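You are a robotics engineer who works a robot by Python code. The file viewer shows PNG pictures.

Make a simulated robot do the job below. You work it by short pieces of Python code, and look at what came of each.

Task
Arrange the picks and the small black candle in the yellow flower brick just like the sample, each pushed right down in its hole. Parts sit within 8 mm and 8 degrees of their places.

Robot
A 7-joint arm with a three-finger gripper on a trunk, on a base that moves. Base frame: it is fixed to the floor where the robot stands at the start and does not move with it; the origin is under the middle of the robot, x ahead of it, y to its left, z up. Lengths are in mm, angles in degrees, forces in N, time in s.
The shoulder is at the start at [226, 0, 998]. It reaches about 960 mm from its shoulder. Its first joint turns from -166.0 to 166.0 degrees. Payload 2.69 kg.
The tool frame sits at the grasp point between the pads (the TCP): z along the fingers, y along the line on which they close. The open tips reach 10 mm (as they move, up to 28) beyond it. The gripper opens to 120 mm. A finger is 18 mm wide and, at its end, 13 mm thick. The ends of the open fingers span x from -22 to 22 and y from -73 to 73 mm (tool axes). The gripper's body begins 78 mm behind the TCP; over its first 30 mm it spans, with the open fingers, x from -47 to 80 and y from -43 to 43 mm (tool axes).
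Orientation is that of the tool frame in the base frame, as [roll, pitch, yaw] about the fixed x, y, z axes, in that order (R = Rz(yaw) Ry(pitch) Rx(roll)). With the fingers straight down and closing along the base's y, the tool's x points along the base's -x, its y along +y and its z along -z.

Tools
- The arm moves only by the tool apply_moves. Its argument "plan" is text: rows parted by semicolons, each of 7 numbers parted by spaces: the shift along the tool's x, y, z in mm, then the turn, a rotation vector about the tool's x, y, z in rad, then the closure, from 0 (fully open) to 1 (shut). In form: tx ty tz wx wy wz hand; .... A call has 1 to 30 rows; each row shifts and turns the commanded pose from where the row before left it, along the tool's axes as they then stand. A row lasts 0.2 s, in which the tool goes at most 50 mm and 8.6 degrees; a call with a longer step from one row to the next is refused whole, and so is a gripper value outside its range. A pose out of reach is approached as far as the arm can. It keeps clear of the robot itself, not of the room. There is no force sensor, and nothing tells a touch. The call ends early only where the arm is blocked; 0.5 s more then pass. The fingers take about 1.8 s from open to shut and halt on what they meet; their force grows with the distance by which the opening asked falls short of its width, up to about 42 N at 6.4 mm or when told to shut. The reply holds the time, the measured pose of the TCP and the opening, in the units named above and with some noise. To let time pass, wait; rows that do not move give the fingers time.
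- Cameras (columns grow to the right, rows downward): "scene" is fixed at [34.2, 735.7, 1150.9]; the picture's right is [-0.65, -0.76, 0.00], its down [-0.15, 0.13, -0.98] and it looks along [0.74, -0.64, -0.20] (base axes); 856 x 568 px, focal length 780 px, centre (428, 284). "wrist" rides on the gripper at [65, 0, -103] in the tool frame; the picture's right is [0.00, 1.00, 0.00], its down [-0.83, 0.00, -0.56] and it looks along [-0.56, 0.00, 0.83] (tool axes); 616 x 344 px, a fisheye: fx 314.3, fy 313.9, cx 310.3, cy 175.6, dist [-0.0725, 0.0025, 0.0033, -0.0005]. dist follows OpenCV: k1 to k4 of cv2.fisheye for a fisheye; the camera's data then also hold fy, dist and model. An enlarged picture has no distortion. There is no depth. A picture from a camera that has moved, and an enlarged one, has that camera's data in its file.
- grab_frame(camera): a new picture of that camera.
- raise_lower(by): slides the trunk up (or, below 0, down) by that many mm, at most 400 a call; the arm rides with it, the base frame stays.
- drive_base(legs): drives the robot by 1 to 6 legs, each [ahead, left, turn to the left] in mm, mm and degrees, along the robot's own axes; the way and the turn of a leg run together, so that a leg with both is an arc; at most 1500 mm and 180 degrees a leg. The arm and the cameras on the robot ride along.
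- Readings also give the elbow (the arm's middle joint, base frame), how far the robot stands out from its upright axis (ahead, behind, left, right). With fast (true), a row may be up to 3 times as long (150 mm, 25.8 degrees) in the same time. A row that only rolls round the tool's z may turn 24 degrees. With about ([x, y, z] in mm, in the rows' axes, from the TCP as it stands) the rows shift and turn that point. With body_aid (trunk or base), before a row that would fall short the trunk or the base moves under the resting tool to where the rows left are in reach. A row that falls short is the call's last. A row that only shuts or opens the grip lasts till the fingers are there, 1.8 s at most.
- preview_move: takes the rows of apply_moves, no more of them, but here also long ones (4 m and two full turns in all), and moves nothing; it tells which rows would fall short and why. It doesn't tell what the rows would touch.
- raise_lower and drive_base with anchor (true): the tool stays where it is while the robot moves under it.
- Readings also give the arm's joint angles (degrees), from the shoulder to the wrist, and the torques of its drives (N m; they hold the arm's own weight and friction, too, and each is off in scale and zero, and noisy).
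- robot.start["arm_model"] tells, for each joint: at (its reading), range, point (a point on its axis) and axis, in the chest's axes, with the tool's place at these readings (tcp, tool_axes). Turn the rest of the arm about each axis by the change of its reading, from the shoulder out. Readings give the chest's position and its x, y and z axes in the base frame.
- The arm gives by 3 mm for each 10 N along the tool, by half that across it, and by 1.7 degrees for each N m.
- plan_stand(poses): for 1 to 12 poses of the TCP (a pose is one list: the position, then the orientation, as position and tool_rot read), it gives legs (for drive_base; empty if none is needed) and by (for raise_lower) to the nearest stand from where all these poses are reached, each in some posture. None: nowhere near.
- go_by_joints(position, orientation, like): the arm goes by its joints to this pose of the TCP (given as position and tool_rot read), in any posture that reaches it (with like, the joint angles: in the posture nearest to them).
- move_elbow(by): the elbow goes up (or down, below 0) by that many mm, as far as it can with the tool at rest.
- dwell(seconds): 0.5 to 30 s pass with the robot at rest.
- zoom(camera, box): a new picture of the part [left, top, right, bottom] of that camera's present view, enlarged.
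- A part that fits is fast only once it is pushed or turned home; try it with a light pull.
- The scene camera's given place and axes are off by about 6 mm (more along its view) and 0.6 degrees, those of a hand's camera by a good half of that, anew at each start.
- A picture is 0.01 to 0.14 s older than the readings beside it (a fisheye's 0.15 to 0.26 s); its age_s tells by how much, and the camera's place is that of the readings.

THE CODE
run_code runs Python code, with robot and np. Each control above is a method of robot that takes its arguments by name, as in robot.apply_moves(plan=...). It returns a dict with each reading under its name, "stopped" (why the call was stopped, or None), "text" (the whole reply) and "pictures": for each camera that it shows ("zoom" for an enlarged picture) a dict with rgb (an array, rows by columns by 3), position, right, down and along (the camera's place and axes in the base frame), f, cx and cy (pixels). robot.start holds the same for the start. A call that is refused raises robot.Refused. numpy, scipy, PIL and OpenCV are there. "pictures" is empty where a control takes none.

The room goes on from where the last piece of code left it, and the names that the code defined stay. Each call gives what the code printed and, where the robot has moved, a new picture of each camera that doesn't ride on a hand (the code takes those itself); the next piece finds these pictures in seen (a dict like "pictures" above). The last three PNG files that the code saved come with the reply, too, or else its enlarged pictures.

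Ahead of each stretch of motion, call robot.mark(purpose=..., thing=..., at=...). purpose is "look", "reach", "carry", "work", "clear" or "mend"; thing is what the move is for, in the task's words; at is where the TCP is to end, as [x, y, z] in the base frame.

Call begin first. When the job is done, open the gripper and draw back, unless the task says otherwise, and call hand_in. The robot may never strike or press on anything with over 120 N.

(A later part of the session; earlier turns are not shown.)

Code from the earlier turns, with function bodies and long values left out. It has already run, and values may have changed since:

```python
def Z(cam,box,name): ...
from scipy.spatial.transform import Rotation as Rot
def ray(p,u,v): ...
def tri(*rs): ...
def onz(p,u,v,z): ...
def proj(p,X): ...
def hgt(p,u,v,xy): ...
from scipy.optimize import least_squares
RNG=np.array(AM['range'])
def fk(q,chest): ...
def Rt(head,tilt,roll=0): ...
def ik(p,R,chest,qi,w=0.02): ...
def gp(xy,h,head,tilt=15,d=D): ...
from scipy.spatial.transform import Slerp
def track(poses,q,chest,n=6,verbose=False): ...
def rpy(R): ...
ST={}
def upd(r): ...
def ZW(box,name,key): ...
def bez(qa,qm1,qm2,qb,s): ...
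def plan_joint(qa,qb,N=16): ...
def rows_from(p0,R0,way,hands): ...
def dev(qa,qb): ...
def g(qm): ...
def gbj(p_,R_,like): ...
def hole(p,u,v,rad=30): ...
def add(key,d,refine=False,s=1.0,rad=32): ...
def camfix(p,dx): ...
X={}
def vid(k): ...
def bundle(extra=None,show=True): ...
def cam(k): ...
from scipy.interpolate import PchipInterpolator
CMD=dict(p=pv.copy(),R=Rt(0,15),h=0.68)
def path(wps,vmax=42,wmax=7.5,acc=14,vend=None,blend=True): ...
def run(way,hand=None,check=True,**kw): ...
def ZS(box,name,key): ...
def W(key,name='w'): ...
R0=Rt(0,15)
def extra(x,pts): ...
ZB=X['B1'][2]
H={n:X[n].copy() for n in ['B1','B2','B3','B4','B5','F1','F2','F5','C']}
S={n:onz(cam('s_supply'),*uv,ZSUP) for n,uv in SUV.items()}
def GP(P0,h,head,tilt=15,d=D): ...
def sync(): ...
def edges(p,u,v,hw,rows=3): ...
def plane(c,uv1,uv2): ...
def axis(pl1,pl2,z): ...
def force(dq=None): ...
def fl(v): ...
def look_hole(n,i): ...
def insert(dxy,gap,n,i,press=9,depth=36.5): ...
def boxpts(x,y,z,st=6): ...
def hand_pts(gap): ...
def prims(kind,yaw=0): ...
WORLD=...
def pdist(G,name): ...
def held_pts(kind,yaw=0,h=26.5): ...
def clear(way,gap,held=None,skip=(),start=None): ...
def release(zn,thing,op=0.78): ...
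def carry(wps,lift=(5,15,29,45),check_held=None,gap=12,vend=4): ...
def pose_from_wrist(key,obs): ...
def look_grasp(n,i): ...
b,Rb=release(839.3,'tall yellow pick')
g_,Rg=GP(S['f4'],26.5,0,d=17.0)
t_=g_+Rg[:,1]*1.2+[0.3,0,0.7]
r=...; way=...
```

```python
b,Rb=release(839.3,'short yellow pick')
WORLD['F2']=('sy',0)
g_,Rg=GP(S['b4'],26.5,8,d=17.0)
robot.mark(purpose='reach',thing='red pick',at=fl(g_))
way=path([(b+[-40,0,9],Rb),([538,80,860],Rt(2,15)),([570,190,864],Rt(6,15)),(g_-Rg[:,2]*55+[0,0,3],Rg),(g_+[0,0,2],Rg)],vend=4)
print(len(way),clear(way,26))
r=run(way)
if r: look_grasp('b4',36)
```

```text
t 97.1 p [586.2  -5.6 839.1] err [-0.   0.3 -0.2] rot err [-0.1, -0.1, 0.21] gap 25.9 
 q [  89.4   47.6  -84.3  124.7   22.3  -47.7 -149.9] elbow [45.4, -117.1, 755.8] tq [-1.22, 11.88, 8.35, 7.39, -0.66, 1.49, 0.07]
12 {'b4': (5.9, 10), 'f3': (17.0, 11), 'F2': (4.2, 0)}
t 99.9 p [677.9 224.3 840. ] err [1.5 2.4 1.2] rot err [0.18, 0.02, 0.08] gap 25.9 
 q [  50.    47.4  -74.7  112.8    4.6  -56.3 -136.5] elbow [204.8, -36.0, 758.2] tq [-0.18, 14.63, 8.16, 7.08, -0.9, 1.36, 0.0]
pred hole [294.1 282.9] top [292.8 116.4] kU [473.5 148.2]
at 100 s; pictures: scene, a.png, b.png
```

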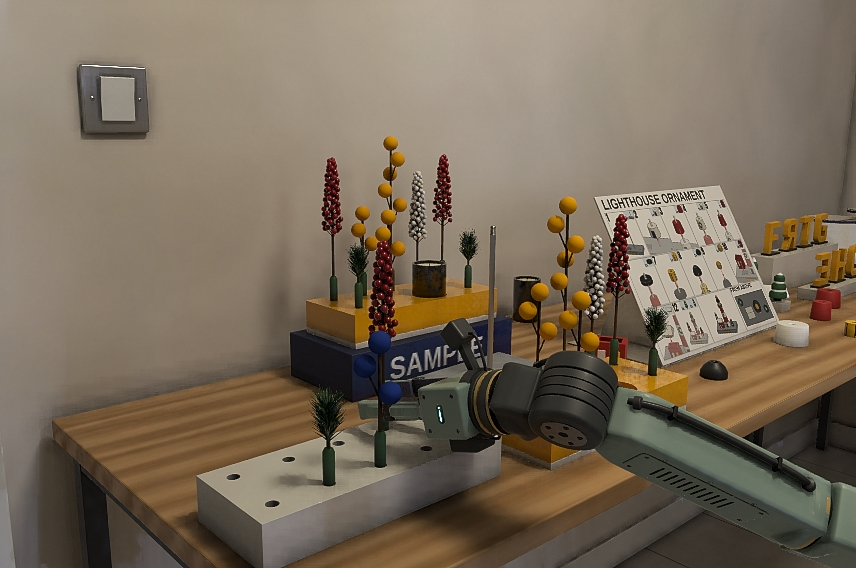

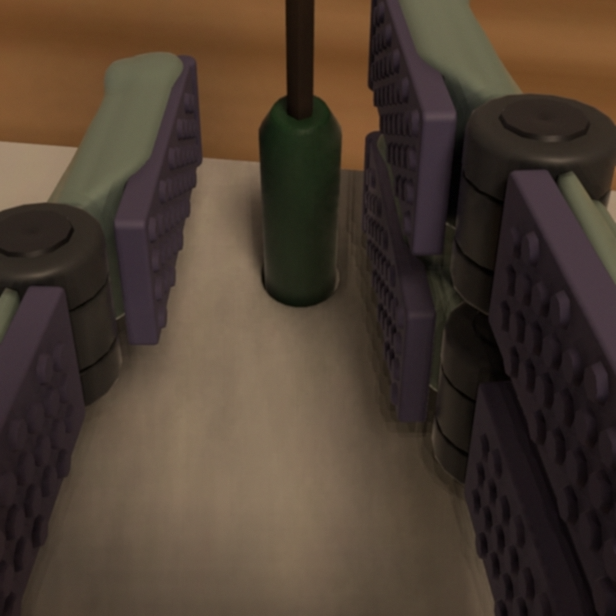

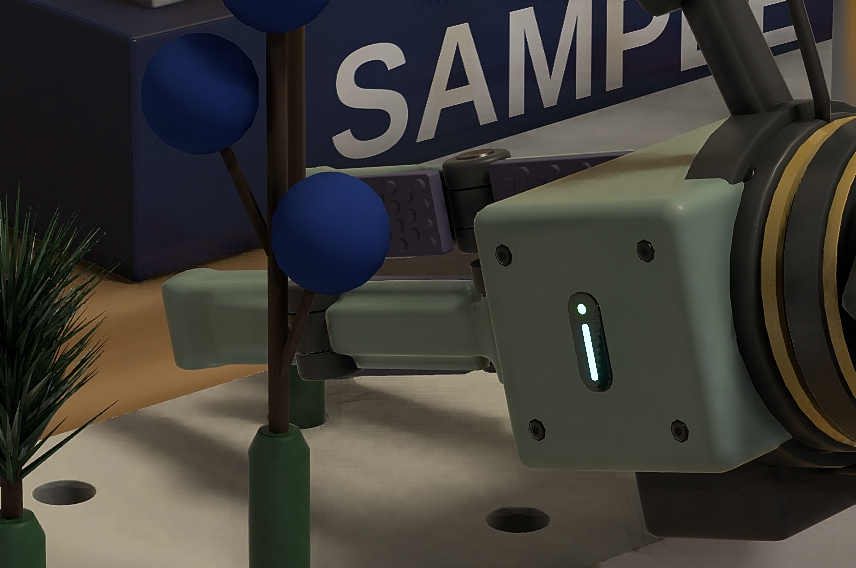

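```python
t_=g_+Rg[:,1]*1.4+[-0.3,0,0.4]
r=run([(t_,Rg),(t_,Rg)],[CMD['h'],1.0])
ZW([230,100,400,290],'c','w37_a')
if r and 10.5<ST['gap']<13:
    del WORLD['b4']
    hp=-18
    pl,Rp=GP(H['B1'],26.5+36.5+8,hp,d=17.0);pl=pl+Rp[:,1]*1.2
    robot.mark(purpose='carry',thing='red pick',at=fl(GP(H['B1'],26.5,hp)[0]))
    way=carry([([664,185,891],Rt(3,15)),([642,110,893],Rt(-11,15)),(pl+[-6,14,4],Rp),(pl,Rp)],check_held=held_pts('red',0))
    print('down',clear([(pl-[0,0,z],Rp) for z in (15,30,45)],26,start=(pl,Rp)))
    r=run(way)
    if r: look_hole('B1',38)
```

```text
t 101.0 p [677.8 222.1 836.5] err [ 1.5  1.6 -0.7] rot err [0.19, -0.07, 0.08] gap 11.7 
 q [  50.5   47.   -75.   112.8    4.5  -55.9 -136.6] elbow [201.7, -35.4, 758.0] tq [-0.43, 14.91, 8.44, 7.31, -0.96, 1.18, 0.1]
12 {'f3': (18.4, 0), 'B2': (15.9, 11), 'F2': (17.5, 11)}
down {'B2': (15.7, 0), 'F2': (12.9, 0)}
t 103.9 p [649.3  57.6 883.7] err [ 0.4 -0.  -0.1] rot err [0.01, 0.21, -0.09] gap 11.7 
 q [  57.1   47.5  -69.4  118.3   -4.7  -75.5 -131.2] elbow [187.1, -62.0, 765.0] tq [-0.77, 15.38, 8.06, 7.12, -1.32, 1.22, 0.1]
hole px scene [438.2 438.9]
at 104 s; pictures: scene, c.png, b.png, a.png
```

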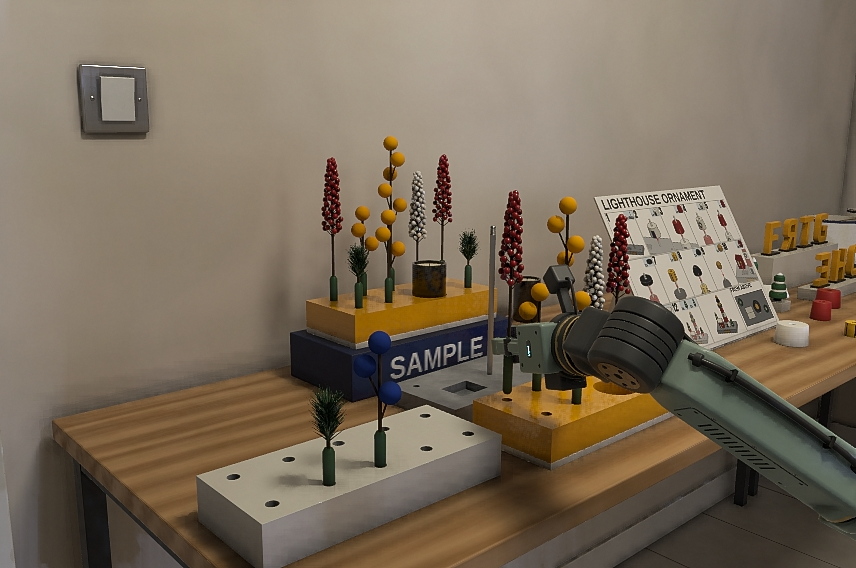

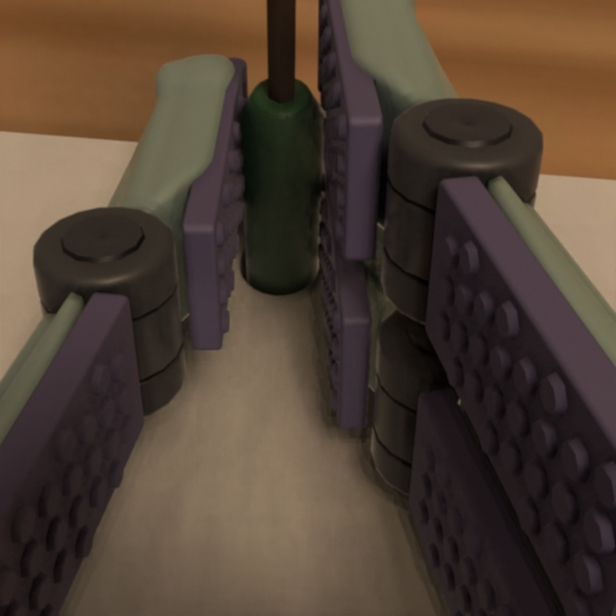

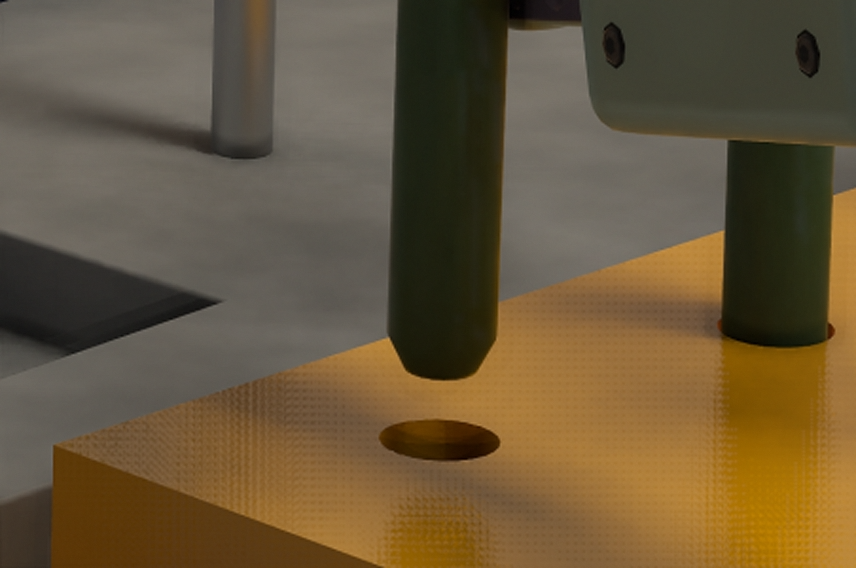

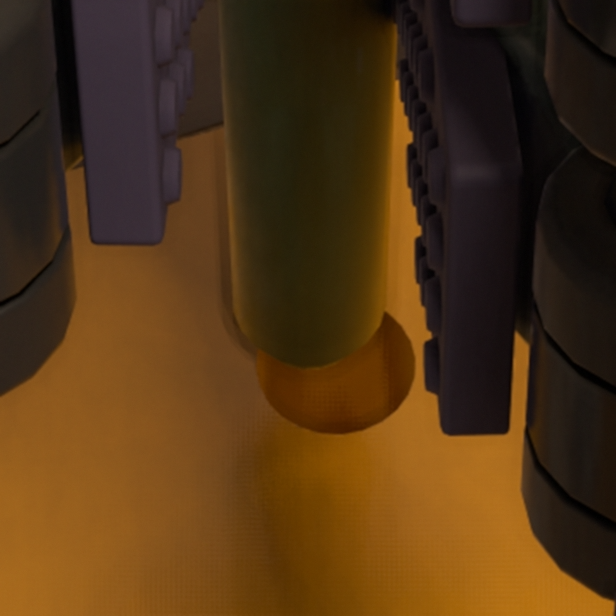

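```python
def tipoff(i,st,sh,wt,wh):
    cs,cw=cam('s_h%d'%i),cam('w%d_b'%i)
    # shift the wrist camera so that the hole agrees, then triangulate the tip
    hs=onz(cs,*sh,ZB);hw=onz(cw,*wh,ZB);cw=dict(cw);cw['position']=cw['position']+hs-hw
    t=tri(ray(cs,*st),ray(cw,*wt));print(i,'hole-tip',hs-t[0],t[1],'shift',hs-hw)
tipoff(38,(441.3,368),(439.7,440),(310,328),(335.5,367))
tipoff(34,(425.5,359),(440,441.5),(309.5,320),(337.5,393))
tipoff(30,(448,375),(430,440),(309,324),(326.5,316))
tipoff(18,(441,380),(437,433.5),(313,320),(325.5,364))
```

```text
38 hole-tip [ 1.8 -2.5 -9.4] [0.3, 0.3] shift [0.6 1.7 0. ]
34 hole-tip [-0.8 -2.2 -9.7] [0.0, 0.0] shift [-0.5 -0.9  0. ]
30 hole-tip [ 5.1 -1.9 -8.9] [1.3, 1.3] shift [-4.2 -0.4  0. ]
18 hole-tip [ 0.7 -0.9 -7.2] [0.2, 0.2] shift [ 0.8 -0.5  0. ]
at 104 s; pictures: none, as the robot has not moved
```

```python
robot.mark(purpose='work',thing='red pick',at=fl(GP(H['B1'],26.5,hp)[0]))
insert((2.2,-2.6),8.0,'B1',39,press=8.5)
```

```text
t 106.0 p [648.6  56.9 840.5] err [-2.5  1.9  9.7] rot err [-0.37, -0.83, -0.09] gap 11.7 
 q [  60.6   42.3  -74.4  116.6  -10.7  -69.2 -129.9] elbow [159.0, -50.5, 738.3] tq [-0.84, 7.33, 1.7, 0.13, 1.82, -1.81, 0.18]
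dF [ -2.    0.1 -19.1] expected bottom 839.2502451786494
expected sleeve top px [404.8 241.8] hole [398.9 444.7]
at 106 s; pictures: scene, b.png, a.png
```

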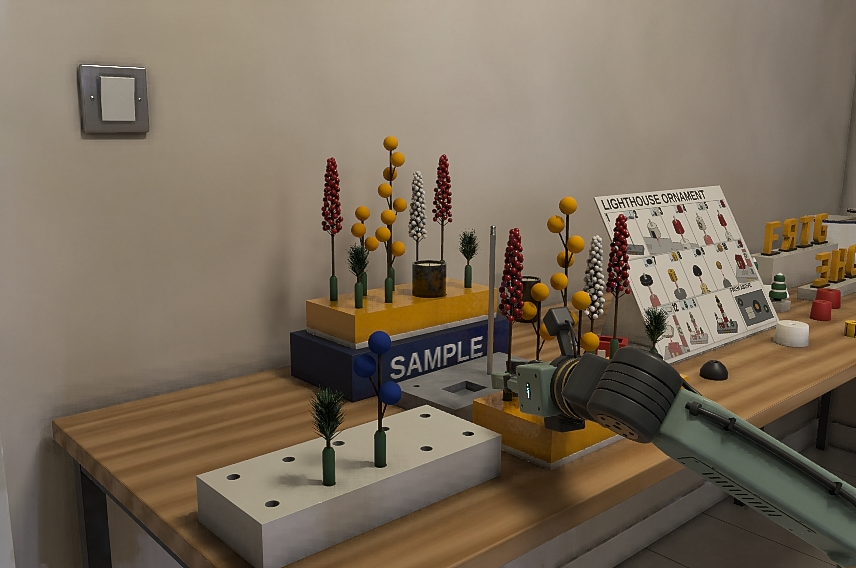

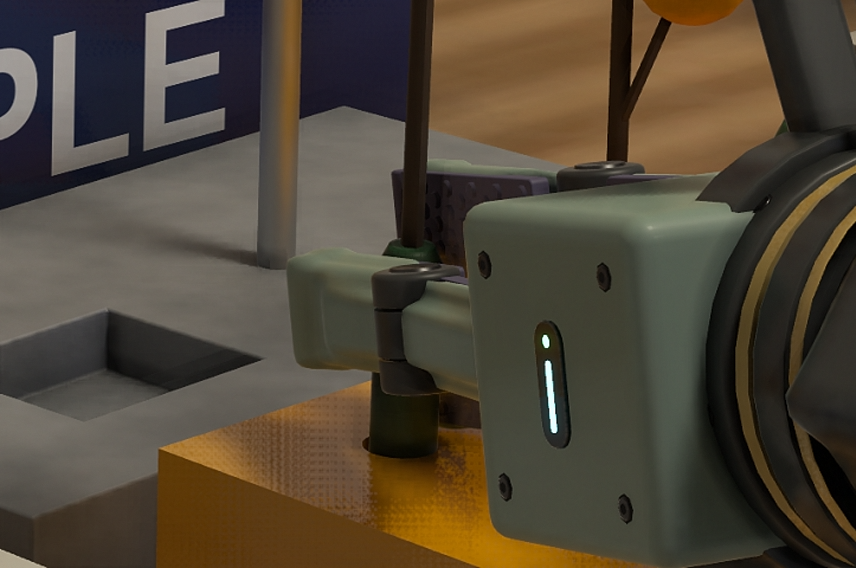

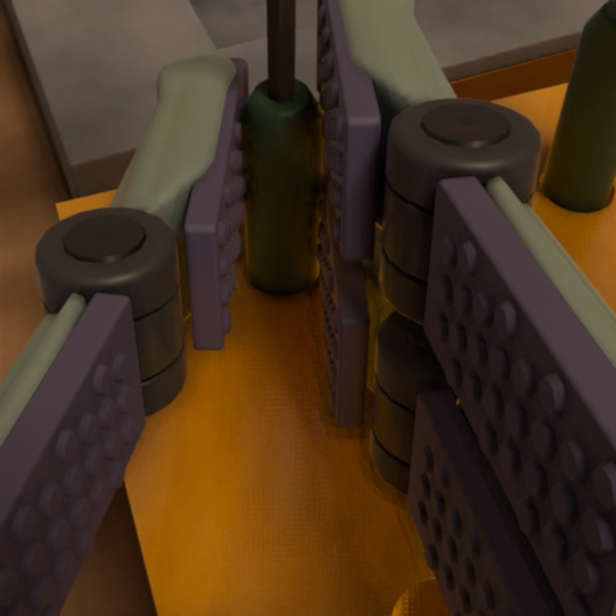

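```python
b,Rb=release(839.5,'red pick')
WORLD['B1']=('red',0)
g_,Rg=GP(S['f2'],25.3,0,tilt=8,d=17.5)
g_=g_+Rg[:,1]*0.8
robot.mark(purpose='reach',thing='pine pick',at=fl(g_))
way=path([(b-Rb[:,2]*48,Rb),([552,150,862],Rt(-8,13)),([536,305,852],Rt(0,9)),(g_-Rg[:,2]*42+[0,0,3],Rg),(g_+[0,0,2],Rg)],vend=4)
print(len(way),clear(way,26))
r=run(way)
if r: look_grasp('f2',40)
```

```text
t 107.1 p [651.5  56.6 839.1] err [ 0.4  1.6 -0.4] rot err [0.12, -0.14, -0.02] gap 26.2 
 q [  60.2   42.9  -73.8  116.5   -9.4  -69.9 -130. ] elbow [161.7, -52.6, 742.3] tq [-0.95, 14.39, 7.9, 7.74, -1.23, 1.18, 0.08]
13 {'f2': (3.8, 11), 'f3': (26.8, 8), 'B2': (18.1, 0), 'F2': (27.5, 0), 'B1': (2.2, 0)}
t 110.5 p [599.8 347.4 834. ] err [-1.3  0.6 -1.6] rot err [-0.04, 0.2, -0.1] gap 26.2 
 q [  33.    37.7  -78.4  118.1  -27.9  -74.2 -123.2] elbow [214.7, 58.6, 717.1] tq [-0.21, 12.5, 6.63, 8.01, -1.4, 1.14, 0.09]
pred hole [280.8 265.7] top [278.3  73.9] kU [533.1 162.1]
at 110 s; pictures: scene, a.png, b.png
```

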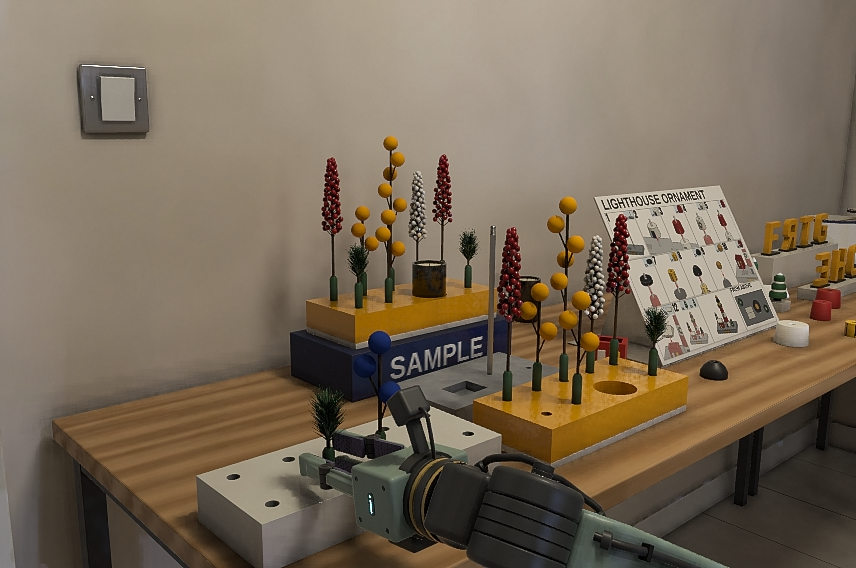

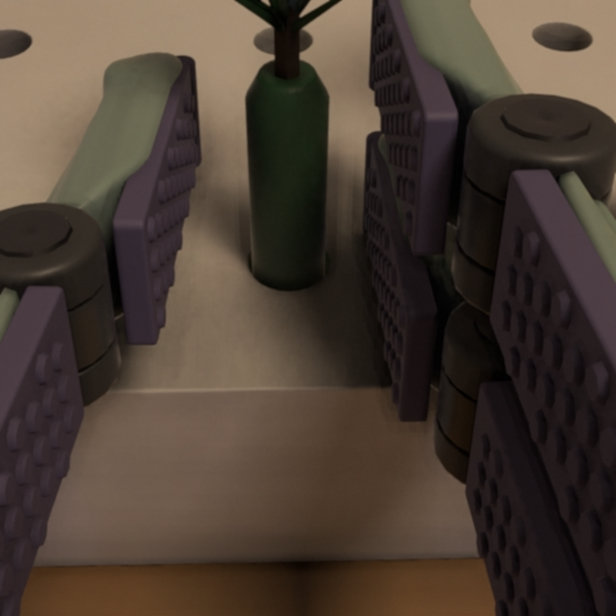

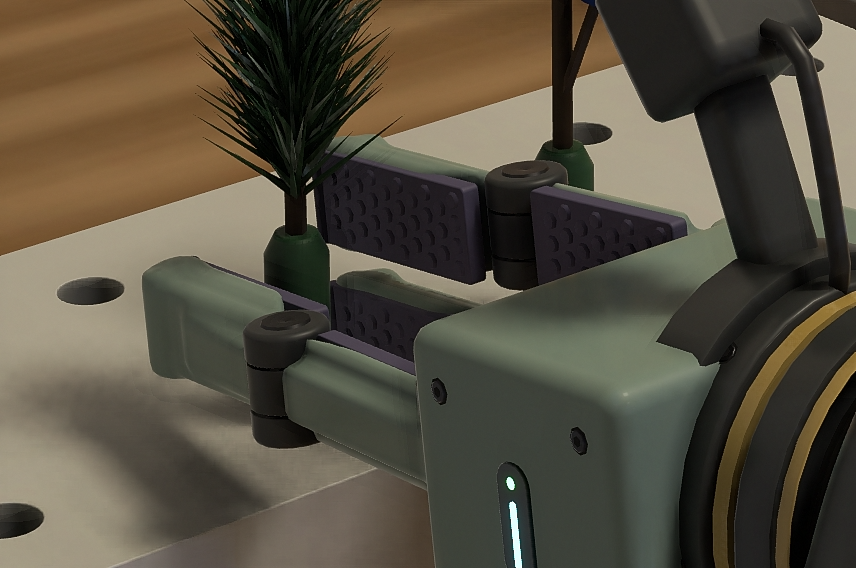

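```python
t_=g_+Rg[:,1]*0.6+[-0.3,0,0.8]
r=run([(t_,Rg),(t_,Rg)],[CMD['h'],1.0])
ZW([230,100,400,290],'c','w41_a')
if r and 10.5<ST['gap']<13:
    del WORLD['f2']
    hp=-5
    pl,Rp=GP(H['F1'],25.3+36.5+8,hp,tilt=8,d=17.5);pl=pl+Rp[:,1]*2.0
    robot.mark(purpose='carry',thing='pine pick',at=fl(GP(H['F1'],25.3,hp,tilt=8)[0]))
    way=carry([([555,342,888],Rg),([538,280,889],Rt(-2,8)),([560,130,888],Rp),(pl+[-5,16,4],Rp),(pl,Rp)],check_held=held_pts('pine'))
    print('down',clear([(pl-[0,0,z],Rp) for z in (15,30,45)],26,start=(pl,Rp)))
    r=run(way)
    if r: look_hole('F1',42)
```

```text
t 111.5 p [599.9 347.1 833.5] err [-0.9  0.9 -0.9] rot err [-0.11, 0.1, -0.09] gap 11.8 
 q [  33.1   37.7  -78.5  118.1  -28.   -74.  -123.1] elbow [214.7, 58.6, 717.1] tq [-1.23, 11.3, 5.95, 7.25, -0.98, 0.98, 0.07]
16 {'f3': (22.5, 4), 'F2': (16.0, 15), 'B1': (29.6, 15)}
down {'F2': (15.7, 0)}
t 115.1 p [586.4  53.9 879.3] err [ 1.9  1.5 -1.3] rot err [0.01, -0.2, 0.1] gap 11.8 
 q [  80.5   40.5  -82.3  130.5    2.2  -55.7 -141.1] elbow [81.6, -75.6, 727.7] tq [-0.34, 10.33, 7.16, 7.56, -0.93, 1.46, 0.12]
hole px scene [433.2 438.7]
at 115 s; pictures: scene, c.png, b.png, a.png
```

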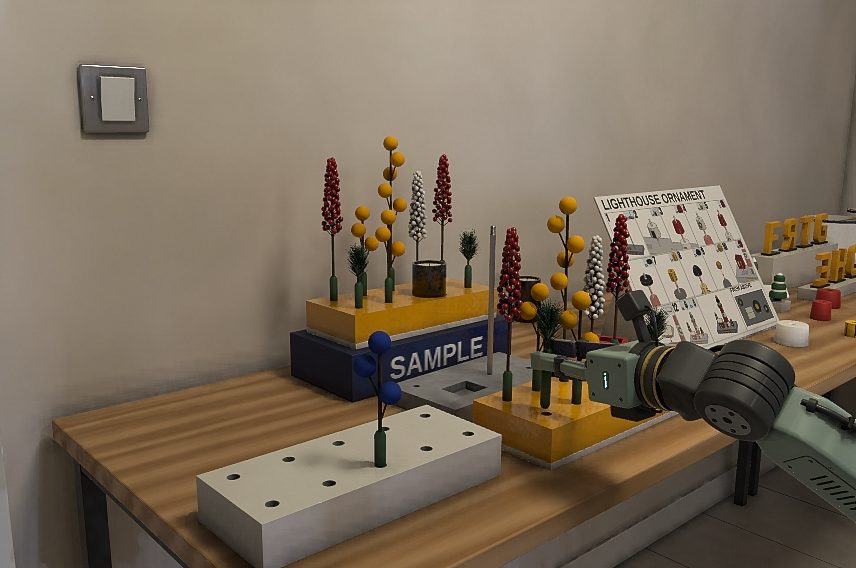

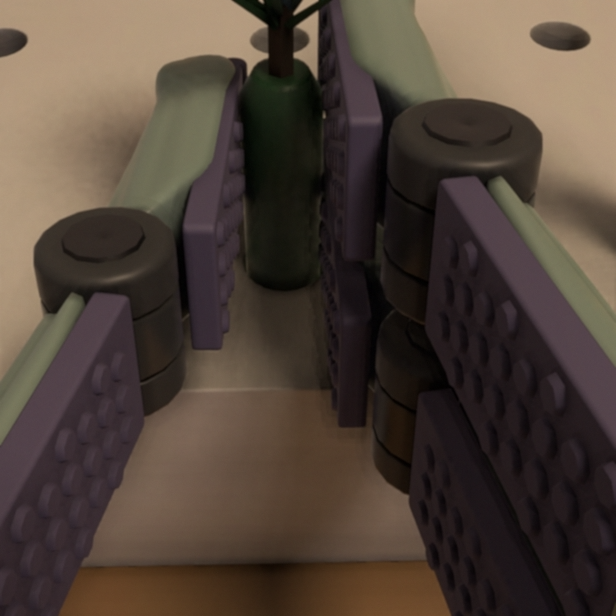

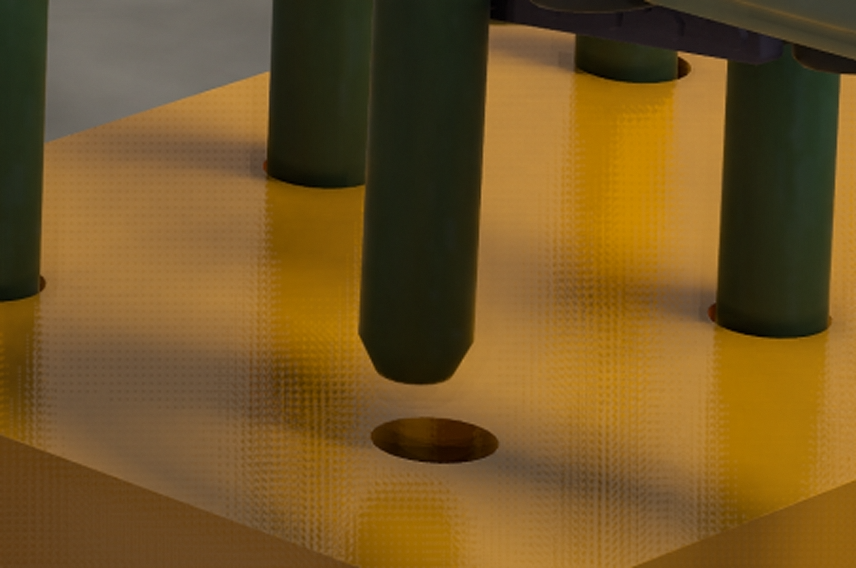

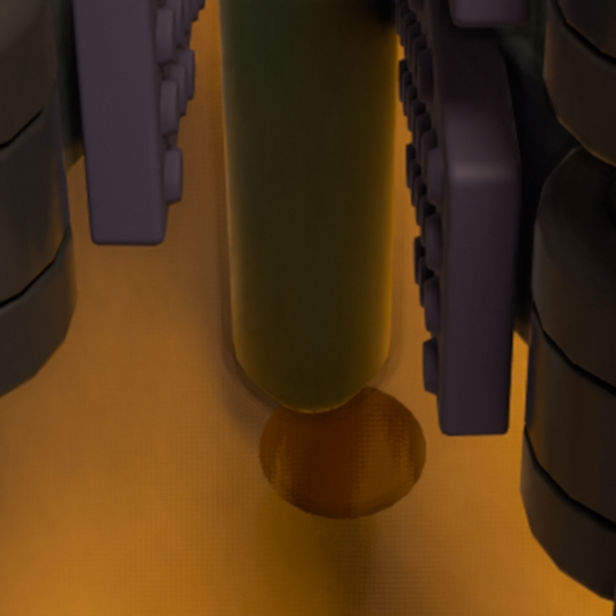

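```python
tipoff(42,(414.5,371),(434.5,440.5),(312,374),(342.5,451))
robot.mark(purpose='work',thing='pine pick',at=fl(GP(H['F1'],25.3,hp,tilt=8)[0]))
insert((-0.1,-1.7),8.0,'F1',43,press=8)
```

```text
42 hole-tip [-1.4 -2.2 -7.8] [0.1, 0.1] shift [-1.2  1.5  0. ]
t 117.2 p [583.7  53.  835.7] err [-0.7  2.3  7.6] rot err [-0.19, -1.09, 0.31] gap 11.8 
 q [  87.1   35.   -89.8  128.1   -2.8  -48.3 -142.7] elbow [50.6, -55.2, 701.9] tq [-0.04, 5.71, 1.53, 0.59, 0.92, -2.0, 0.12]
dF [ -6.    0.5 -18.5] expected bottom 836.095661716914
expected sleeve top px [404.2 232.3] hole [395.8 444.6]
at 117 s; pictures: scene, b.png, a.png
```

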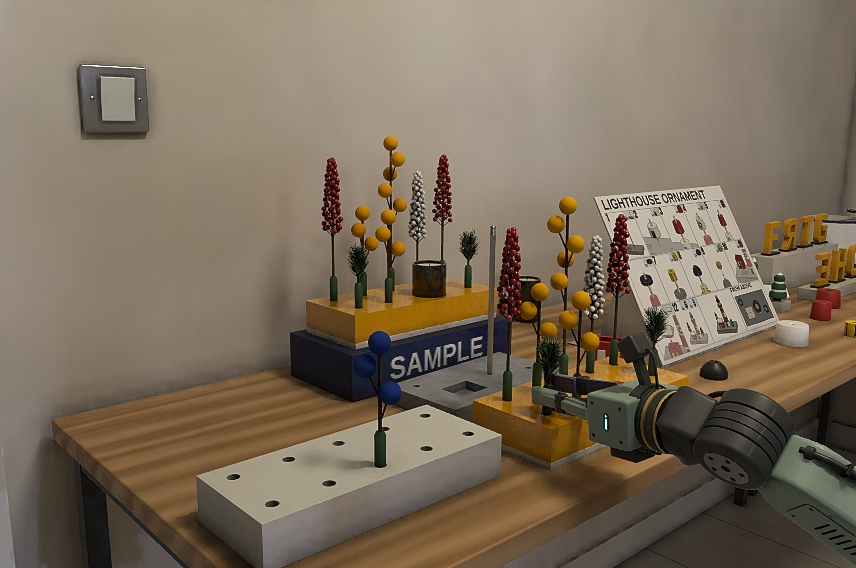

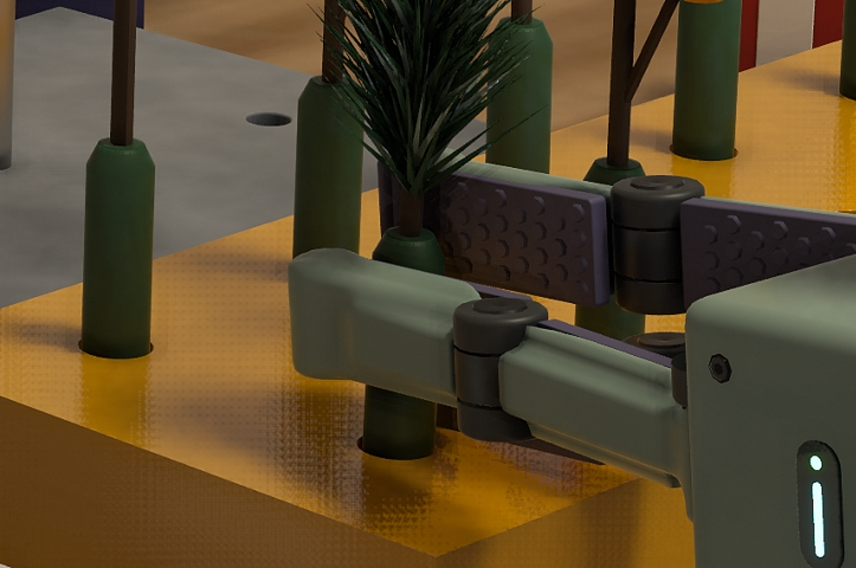

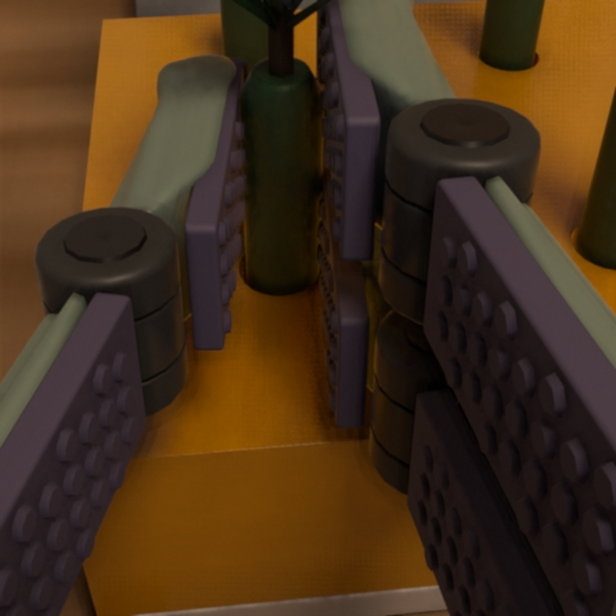

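```python
ZT=758.5
ZS([585,175,795,375],'a','s_easel')
c=cam('s_candle');e=cam('w3_e');bb=cam('w3_b')
print('wick',X['wick'],'rim centre',tri(ray(c,408.5,166),ray(e,244,268)))
rimc=tri(ray(c,408.5,166),ray(e,244,268))[0]
print('rim edges',hgt(c,311,165,rimc),hgt(c,506,167,rimc),'bottom centre',onz(c,398,463,ZT),onz(e,175,396,ZT))
print('table back edge',onz(c,500,377,ZT),onz(c,850,297,ZT),onz(e,20,377,ZT),onz(e,500,371,ZT),onz(cam('s_full'),53,421,ZT))
print('table front edge',onz(cam('s_full'),850,352,ZT),onz(cam('s_full'),400,548,ZT))
print('easel front foot',onz(bb,397,403,ZT),'plate back',onz(bb,263,264,ZT+3),'brace back',onz(bb,356,267,ZT+3))
c=cam('s_sF5');o=H['C']+(X['m1']-X['c1']);
c=cam('s_samp3');o=onz(c,499,492,X['m1'][2]);print('sample candle',o,hgt(c,499,401,o),X['m1'][2],hgt(c,449,440,o),hgt(c,548,440,o))
c=cam('s_brick');print('hole',hgt(c,466,168,H['C']),hgt(c,628,180,H['C']))
```

```text
wick [1051.4 -412.9  844.6] rim centre (array([1052.9, -414.9,  843.6]), [0.4, 0.4])
rim edges (np.float64(843.5), 27.2, 0.28) (np.float64(844.7), -26.8, 0.278) bottom centre [1053.4 -415.1  758.5] [1069.2 -425.6  758.5]
table back edge [1105.3 -518.4  758.5] [1108.1 -691.7  758.5] [1102.1 -329.8  758.5] [1105.7 -678.   758.5] [1083.5  466.7  758.5]
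table front edge [ 541.2 -683.5  758.5] [548.4 318.  758.5]
easel front foot [ 700.2 -351.6  758.5] plate back [ 886.  -340.7  761.5] brace back [ 879.3 -428.4  761.5]
sample candle [947.  -64.6 878.3] (np.float64(928.5), 0.4, 0.539) 878.3404793006106 (np.float64(907.0), 27.3, 0.541) (np.float64(907.4), -26.3, 0.541)
hole (np.float64(808.2), 28.2, 0.358) (np.float64(808.9), -27.9, 0.353)
at 117 s; pictures: a.png
```

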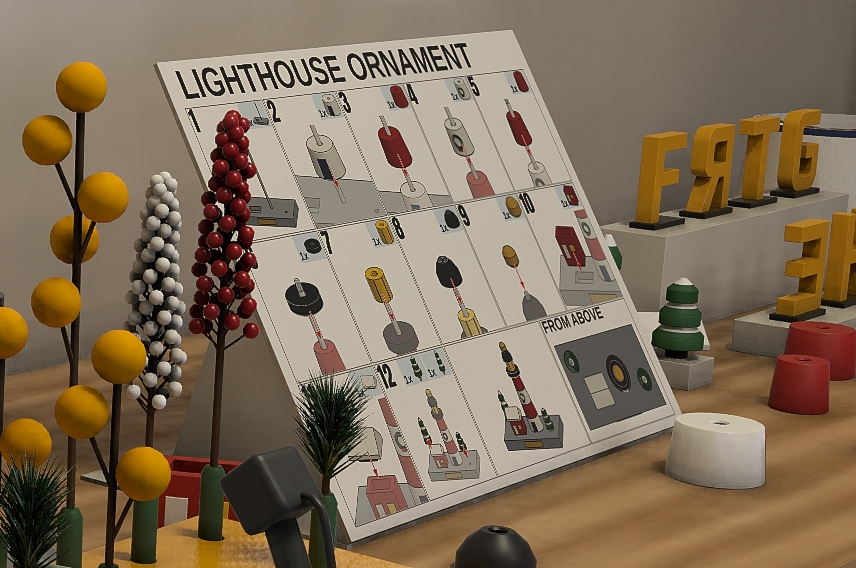

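```python
c=cam('s_easel')
def ony(c,u,v,y):
    o,d=ray(c,u,v);return o+d*(y-o[1])/d[1]
ft=onz(c,351,543,ZT+3);fr=onz(c,682,415,ZT+3);print('foot left',ft,'foot right',fr)
tl=ony(c,157,63,ft[1]+3);print('top left',tl,'top right',onz(c,513,30,tl[2]))
print('wrist edge pt',ony(cam('w3_b'),521,0,-349))
print('tops',hgt(c,81,61,H['B3']),hgt(c,163,171,H['B4']),hgt(c,233,110,H['B5']))
print('rod',tri(ray(cam('s_brick'),90,122),ray(cam('w0_b'),335,384)),hgt(cam('s_suptops'),815,70,[803,-55]))
print('sample box',onz(cam('w3_b'),118,262,ZT),onz(cam('w3_b'),139,197,830),X['m2'])
print('red piece',onz(cam('w3_b'),272,387,ZT),onz(cam('w3_b'),222,352,ZT))
print(ST['r']['text'])
```

```text
foot left [ 699.6 -350.3  761.5] foot right [ 717.6 -794.   761.5]
top left [ 848.8 -347.3 1023.1] top right [ 858.1 -775.8 1023.1]
wrist edge pt [ 824.4 -349.   973.4]
tops (np.float64(1052.8), 5.4, 0.447) (np.float64(998.5), -0.1, 0.468) (np.float64(1023.2), 1.1, 0.483)
rod (array([800.7, -54.4, 785.8]), [0.4, 0.4]) (np.float64(1001.9), -1.2, 0.52)
sample box [ 896.6 -201.8  758.5] [ 884.4 -193.7  830. ] [ 906.8 -177.4  879.3]
red piece [ 718.1 -267.3  758.5] [ 759.1 -246.6  758.5]
clock: 117.2
position: [583.7, 53.0, 835.7]
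tool_rot: [179.2, -83.1, -3.9]
finger_gap: 11.8
joint angles: [87.1, 35.0, -89.8, 128.1, -2.8, -48.3, -142.7]
joint torques: [-0.04, 5.71, 1.53, 0.59, 0.92, -2.0, 0.12]
elbow: [50.6, -55.2, 701.9]
joints allow a turn about the tool's z of: [350.0, -140.0]
trunk travel left (down, up): [-575.0, 38.0]
robot x, y, heading: [-219.3, 148.5, 0.1]
stands out: [832.0, 306.0, 306.0, 306.0]
chest position: [-92.7, 150.2, 999.3]
chest axes: [[1.0, 0.0, 0.0016], [0.0, 1.0, -0.0002], [-0.0016, 0.0002, 1.0]]
at 117 s; pictures: none, as the robot has not moved
```

```python
CAN=np.array([1053.,-415,758.5])
def seg_d(P_,a,b):
    t=np.clip((P_-a)@(b-a)/((b-a)@(b-a)),0,1);return np.linalg.norm(P_-a-t[:,None]*(b-a),axis=1)
u,v=np.meshgrid(np.linspace(0,1,45),np.linspace(0,1,32))
EAS=(np.array([700,-348,761.])+u.ravel()[:,None]*np.array([15,-440,0])+v.ravel()[:,None]*np.array([152,2,263]))
def vline(x,y,z0,z1):return np.array([[x,y,z] for z in np.linspace(z0,z1,25)])
TALL=np.vstack([vline(*H['B3'][:2],810,1045),vline(*H['B4'][:2],810,985),vline(*H['B5'][:2],810,1010),vline(*H['B1'][:2],810,1010),vline(802,-55,790,985),vline(1007,-146,880,1085),vline(944,-147,880,965),vline(1006,-34,880,1115),vline(*H['F2'][:2],810,935),vline(*H['F5'][:2],810,895)])
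def arm_clear(q,chest):
    p_,R_,pts=fk(q,chest)
    segs=[(pts[1],pts[3],55),(pts[3],pts[5],42),(pts[5],pts[5]+R_[:,2]*140,48)]
    return round(min(seg_d(EAS,a,b).min()-r_ for a,b,r_ in segs)),round(min(seg_d(TALL,a,b).min()-r_-22 for a,b,r_ in segs))
def CP(base,head,tilt,roll=0,h=67,d=12):
    R=Rt(head,tilt,roll);return np.array(base,float)+[0,0,h]-R[:,2]*d,R
def ik_el(p_,R_,chest,qi,q2):
    def f(q):
        P_,Rr,_=fk(q,chest)
        return np.r_[P_-p_,Rot.from_matrix(R_.T@Rr).as_rotvec()*300,0.05*(q[1]-q2),0.002*(q-qi)]
    s=least_squares(f,np.clip(qi,RNG[:,0]+1,RNG[:,1]-1),bounds=(RNG[:,0],RNG[:,1]));return s.x,np.linalg.norm(s.fun[:6])
for sh in [(380,-380),(380,-300)]:
  chest=np.array([sh[0]-100,sh[1],998.5])
  for roll,tilt in ((0,65),(180,75)):
    for qi in ([30,115,-130,70,120,-45,-150 if roll==0 else 20],[30,115,-130,70,-50,45,20 if roll==0 else -150]):
        qi=np.array(qi,float)
        q,e=ik_el(*CP(CAN,-20,tilt,roll),chest,qi,120)
        q2,e2=ik_el(*CP(H['C']-[0,0,35],10,tilt,roll),chest,q,110)
        print(sh,roll,q,round(e),fk(q,chest)[2][3],arm_clear(q,chest),'|',q2,round(e2),fk(q2,chest)[2][3],arm_clear(q2,chest))
```

```text
(380, -380) 0 [  36.7  120.1 -118.5   85.4  100.5  -55.4 -114.3] 0 [ 655.  -546.1 1164.6] (18, 169) | [  7.4 110.1 -83.6 140.8  86.9 -92.4 -55.6] 0 [ 718.3 -388.8 1126. ] (114, 29)
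(380, -380) 0 [  36.6  120.1 -118.6   85.4  -79.4   55.4   65.7] 0 [ 655.  -546.  1164.7] (18, 169) | [  7.4 110.1 -83.6 140.8 -93.1  92.4 124.4] 0 [ 718.3 -388.8 1126. ] (114, 29)
(380, -380) 180 [  31.4  120.1 -124.1   74.3  118.2  -60.7   51.4] 0 [ 669.5 -522.5 1161.9] (37, 177) | [ 11.2 110.1 -82.6 136.   95.6 -87.  115.9] 0 [ 716.7 -411.4 1126.6] (116, 22)
(380, -380) 180 [  31.4  120.1 -124.1   74.3  -61.7   60.7 -128.6] 0 [ 669.5 -522.4 1162. ] (37, 177) | [ 11.2 110.1 -82.6 136.  -84.4  87.  -64.1] 0 [ 716.8 -411.3 1126.6] (116, 22)
(380, -300) 0 [  43.6  120.1 -119.5   83.9  103.6  -52.2 -123.6] 0 [ 632.9 -498.5 1164.1] (16, 169) | [ 20.  109.8 -78.6 147.   91.1 -92.2 -61. ] 26 [ 707.7 -382.6 1127.4] (123, 8)
(380, -300) 0 [  43.6  120.1 -119.6   84.   -76.4   52.1   56.4] 0 [ 633.  -498.4 1164.2] (16, 169) | [ 20.7 113.3 -79.3 147.  -87.8  88.7 118.9] 26 [ 698.9 -383.7 1147.1] (142, 7)
(380, -300) 180 [  37.3  120.1 -126.    72.2  121.5  -59.1   41.9] 0 [ 653.4 -472.2 1161. ] (35, 177) | [ 27.1 110.1 -77.2 147.   97.5 -85.4 112.1] 0 [ 694.1 -422.3 1129.5] (137, 22)
(380, -300) 180 [  37.2  120.1 -126.    72.1  -58.4   59.1 -138.1] 0 [ 653.4 -472.1 1161.1] (35, 177) | [ 27.1 110.2 -77.2 147.  -82.4  85.3 -67.9] 0 [ 693.9 -422.2 1130.1] (137, 22)
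at 117 s; pictures: none, as the robot has not moved
```

```python
def sim(way,q,chest,every=1,quiet=False):
    out=[]
    for i,(p_,R_) in enumerate(way):
        q,e=ik(p_,R_,chest,q,w=0.003);out.append(q)
        if not quiet and (i%every==0 or i==len(way)-1):print(i,p_,q,round(e),fk(q,chest)[2][3],arm_clear(q,chest))
    return q
TH=73;HG=-20
DR=np.array([371.,-520,0])
chest0=ST['chest'].copy();chest1=chest0+DR
gC,RC=CP(CAN,HG,TH,180,h=66,d=8)
hov=np.array([965,-390,1110.])
save=dict(CMD)
b=CMD['p'].copy();b[2]=836;Rb=CMD['R'];CMD['p']=b
def chain(wps,**kw):
    """like path, but piecewise in rotation so that it may turn far"""
    ps=[CMD['p']]+[np.array(w[0],float) for w in wps];Rs=Rot.from_matrix([CMD['R']]+[w[1] for w in wps])
    from scipy.spatial.transform import RotationSpline
    vmax=kw.get('vmax',42);wmax=8.0;acc=14
    d=[max(np.linalg.norm(ps[i+1]-ps[i]),np.degrees((Rs[i].inv()*Rs[i+1]).magnitude())*vmax/wmax) for i in range(len(wps))]
    t=np.r_[0,np.cumsum(d)];fp=PchipInterpolator(t,np.array(ps));fr=Slerp(t,Rs)
    tt=np.linspace(0,t[-1],800);RR=fr(tt)
    ds=np.maximum(np.linalg.norm(np.diff(fp(tt),axis=0),axis=1),np.degrees((RR[:-1].inv()*RR[1:]).magnitude())*vmax/wmax)
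    s=np.r_[0,np.cumsum(ds)];L=s[-1]
    for n in range(1,90):
        k=np.arange(n);v=np.minimum(vmax,np.minimum(acc*(k+1),kw.get('vend',acc)+acc*(n-1-k)*0.7))
        if v.sum()>=L:break
    ti=np.minimum(np.interp(np.cumsum(v)*L/v.sum(),s,tt),t[-1])
    return [(fp(u),fr(u).as_matrix()) for u in ti]
for sg in (1,-1):
    way1=chain([(b+[-45,4,5],Rb),([520,75,930],Rt(-8,25,sg*45)),([535,105,1040],Rt(-14,48,sg*110)),(hov-DR,RC)])
    print('roll sign',sg,len(way1),robot.preview_move(plan=rows_from(save['p'],save['R'],way1[:30],0.7))['text'])
    q=sim(way1,ST['q'],chest0,every=5)
    if sg==1:qk=q
CMD.update(save)
```

```text
roll sign 1 29 every row is in reach
0 [570.8  51.7 836.9] [  89.8   35.2  -91.7  130.7   -1.7  -50.3 -143.1] 0 [ 43.3 -56.4 704.7] (425, 71)
5 [522.2  67.4 892.9] [  74.9   34.5  -72.7  142.2    7.5  -80.9 -121.5] 0 [ 94.9 -46.2 708.5] (483, 120)
10 [521.6  83.8 964.6] [  47.6   49.8  -45.7  137.1   18.6 -111.4  -82.1] 0 [221.9 -47.6 785.7] (510, 138)
15 [ 531.   100.3 1024.6] [  50.5   79.5  -50.4  122.8   51.1 -115.   -23.4] 0 [ 256.  -108.8  956. ] (486, 155)
20 [ 548.2  114.2 1068.3] [  47.2   96.1  -53.6  105.1   69.3 -115.    16.6] 0 [ 269.8  -91.5 1058.4] (526, 160)
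25 [ 580.7  126.3 1101.7] [  40.2  106.6  -58.4   81.6   81.6 -115.    47. ] 0 [ 286.1  -46.  1119.9] (549, 161)
28 [ 594.  130. 1110.] [  37.2  108.5  -59.5   73.    84.4 -115.    56. ] 0 [ 293.1  -28.5 1130.5] (542, 161)
roll sign -1 27 would fall short: row 13, 14, 15, 16, 17, 18, 19, 20, 21, 22, 23, 24, 25, 26, 27 (row 13: the arm would meet the robot's body; short by 14.0 mm and 7.0 degrees; another posture of the arm reaches the last pose; with body_aid the robot looks for a place from which the rows are in reach)
0 [571.   51.7 836.9] [  89.7   35.2  -91.7  130.7   -1.7  -50.3 -143.1] 0 [ 43.5 -56.4 704.7] (425, 71)
5 [522.1  67.5 893.4] [  83.1   58.3  -84.7  142.    15.7  -73.2 -155.8] 0 [  79.1 -151.2  812.8] (479, 118)
10 [522.   84.8 968.3] [  76.6   95.8  -74.3  136.    51.9  -74.9 -172. ] 0 [ 123.  -189.4 1045.1] (517, 136)
15 [ 532.9  102.6 1032.3] [  70.3  124.   -81.9  136.1   58.7  -69.3 -172. ] 117 [ 139.6 -116.4 1204.8] (568, 175)
20 [ 555.9  117.7 1078.3] [ 63.  124.  -72.8 100.  -77.2  80.3 -82. ] 0 [ 170.2  -95.1 1209.3] (548, 158)
25 [ 591.   129.2 1108.2] [  45.2  124.   -78.7   75.1  -73.3   97.2 -122.6] 0 [ 239.2  -34.6 1206.4] (542, 161)
26 [ 594.  130. 1110.] [  43.6  124.   -79.3   73.   -73.5   98.5 -125.7] 0 [ 244.5  -28.1 1206.1] (542, 161)
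at 117 s; pictures: scene
```

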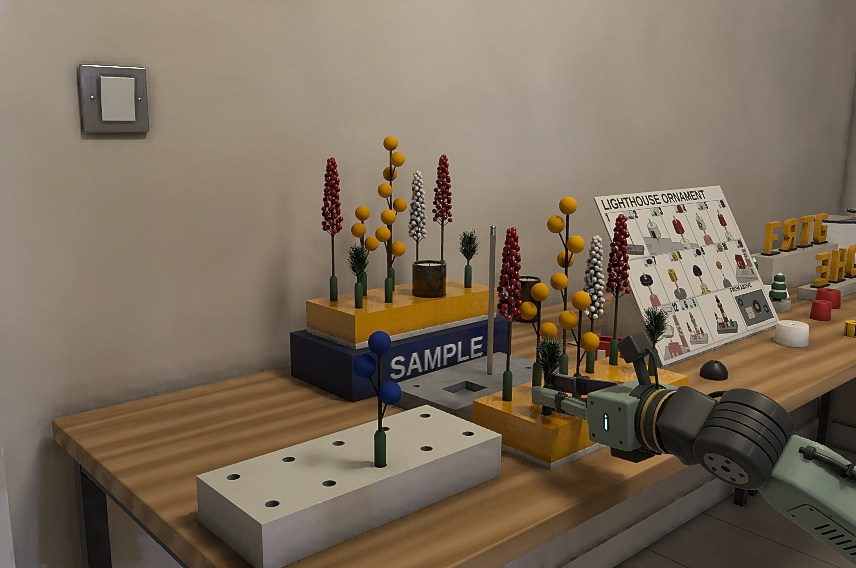

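```python
for dz in (0,36):
  for q2 in (110,120):
    ch=chest1+[0,0,dz]
    qs,e=ik_el(hov,RC,ch,qk,q2)
    CMD['p']=hov;CMD['R']=RC
    way2=path([(gC+[-20,6,130],RC),(gC+[-4,1,60],RC),(gC,RC)])
    print('trunk',dz,'q2',q2);q=sim(way2,qs,ch,every=4)
CMD.update(save)
```

```text
trunk 0 q2 110
0 [ 971.5 -391.7 1099.1] [  38.   109.   -62.3   73.1   86.  -112.3   55.8] 0 [ 661.3 -551.6 1132.3] (142, 196)
4 [1028.  -407.4  971.5] [  38.    98.5  -70.2   73.9   78.4 -101.6   53.8] 0 [ 677.7 -562.  1064.5] (70, 179)
8 [1050.6 -414.1  844.9] [ 39.   88.7 -77.4  75.6  71.4 -92.1  54.3] 0 [ 679.8 -569.5  998.7] (-26, 175)
9 [1050.8 -414.2  832.2] [ 39.1  87.7 -78.1  75.9  70.7 -91.2  54.5] 0 [ 679.1 -570.4  992. ] (-36, 176)
trunk 0 q2 120
0 [ 971.5 -391.7 1099.1] [  42.3  119.   -75.    73.1  100.3 -101.7   55.2] 0 [ 630.9 -553.5 1181.6] (142, 196)
4 [1028.  -407.4  971.5] [ 40.4 108.6 -83.5  73.9  92.3 -91.3  54.6] 0 [ 659.6 -563.7 1118. ] (98, 179)
8 [1050.6 -414.1  844.9] [ 40.   99.1 -90.9  75.6  84.9 -81.8  56.4] 0 [ 673.1 -571.6 1055.7] (-2, 175)
9 [1050.8 -414.2  832.2] [ 40.1  98.2 -91.6  75.9  84.2 -80.9  56.8] 0 [ 673.6 -572.5 1049.5] (-12, 176)
trunk 36 q2 110
0 [ 971.5 -391.7 1099.1] [  41.6  109.1  -67.7   78.4   89.9 -106.4   58.4] 0 [ 651.  -568.5 1165.5] (142, 196)
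4 [1028.  -407.4  971.5] [ 40.3  99.  -76.5  77.1  81.5 -95.8  56. ] 0 [ 670.6 -572.8 1099.7] (88, 179)
8 [1050.6 -414.1  844.9] [ 40.   89.5 -84.1  76.5  74.  -86.2  56.1] 0 [ 676.4 -574.6 1035.7] (-10, 175)
9 [1050.8 -414.2  832.2] [ 40.1  88.5 -84.8  76.6  73.2 -85.2  56.3] 0 [ 676.1 -574.9 1029.3] (-20, 176)
trunk 36 q2 120
0 [ 971.5 -391.7 1099.1] [ 44.8 119.  -79.1  78.4 102.4 -96.1  57.3] 0 [ 623.6 -565.1 1215.5] (142, 196)
4 [1028.  -407.4  971.5] [ 41.6 108.6 -88.5  77.1  93.7 -86.1  56.4] 0 [ 656.4 -569.8 1151.3] (105, 179)
8 [1050.6 -414.1  844.9] [ 40.   99.1 -96.3  76.5  85.9 -76.7  57.8] 0 [ 673.5 -571.9 1088.3] (12, 175)
9 [1050.8 -414.2  832.2] [ 39.9  98.1 -97.   76.6  85.1 -75.8  58.2] 0 [ 674.3 -572.2 1082. ] (1, 176)
at 117 s; pictures: none, as the robot has not moved
```

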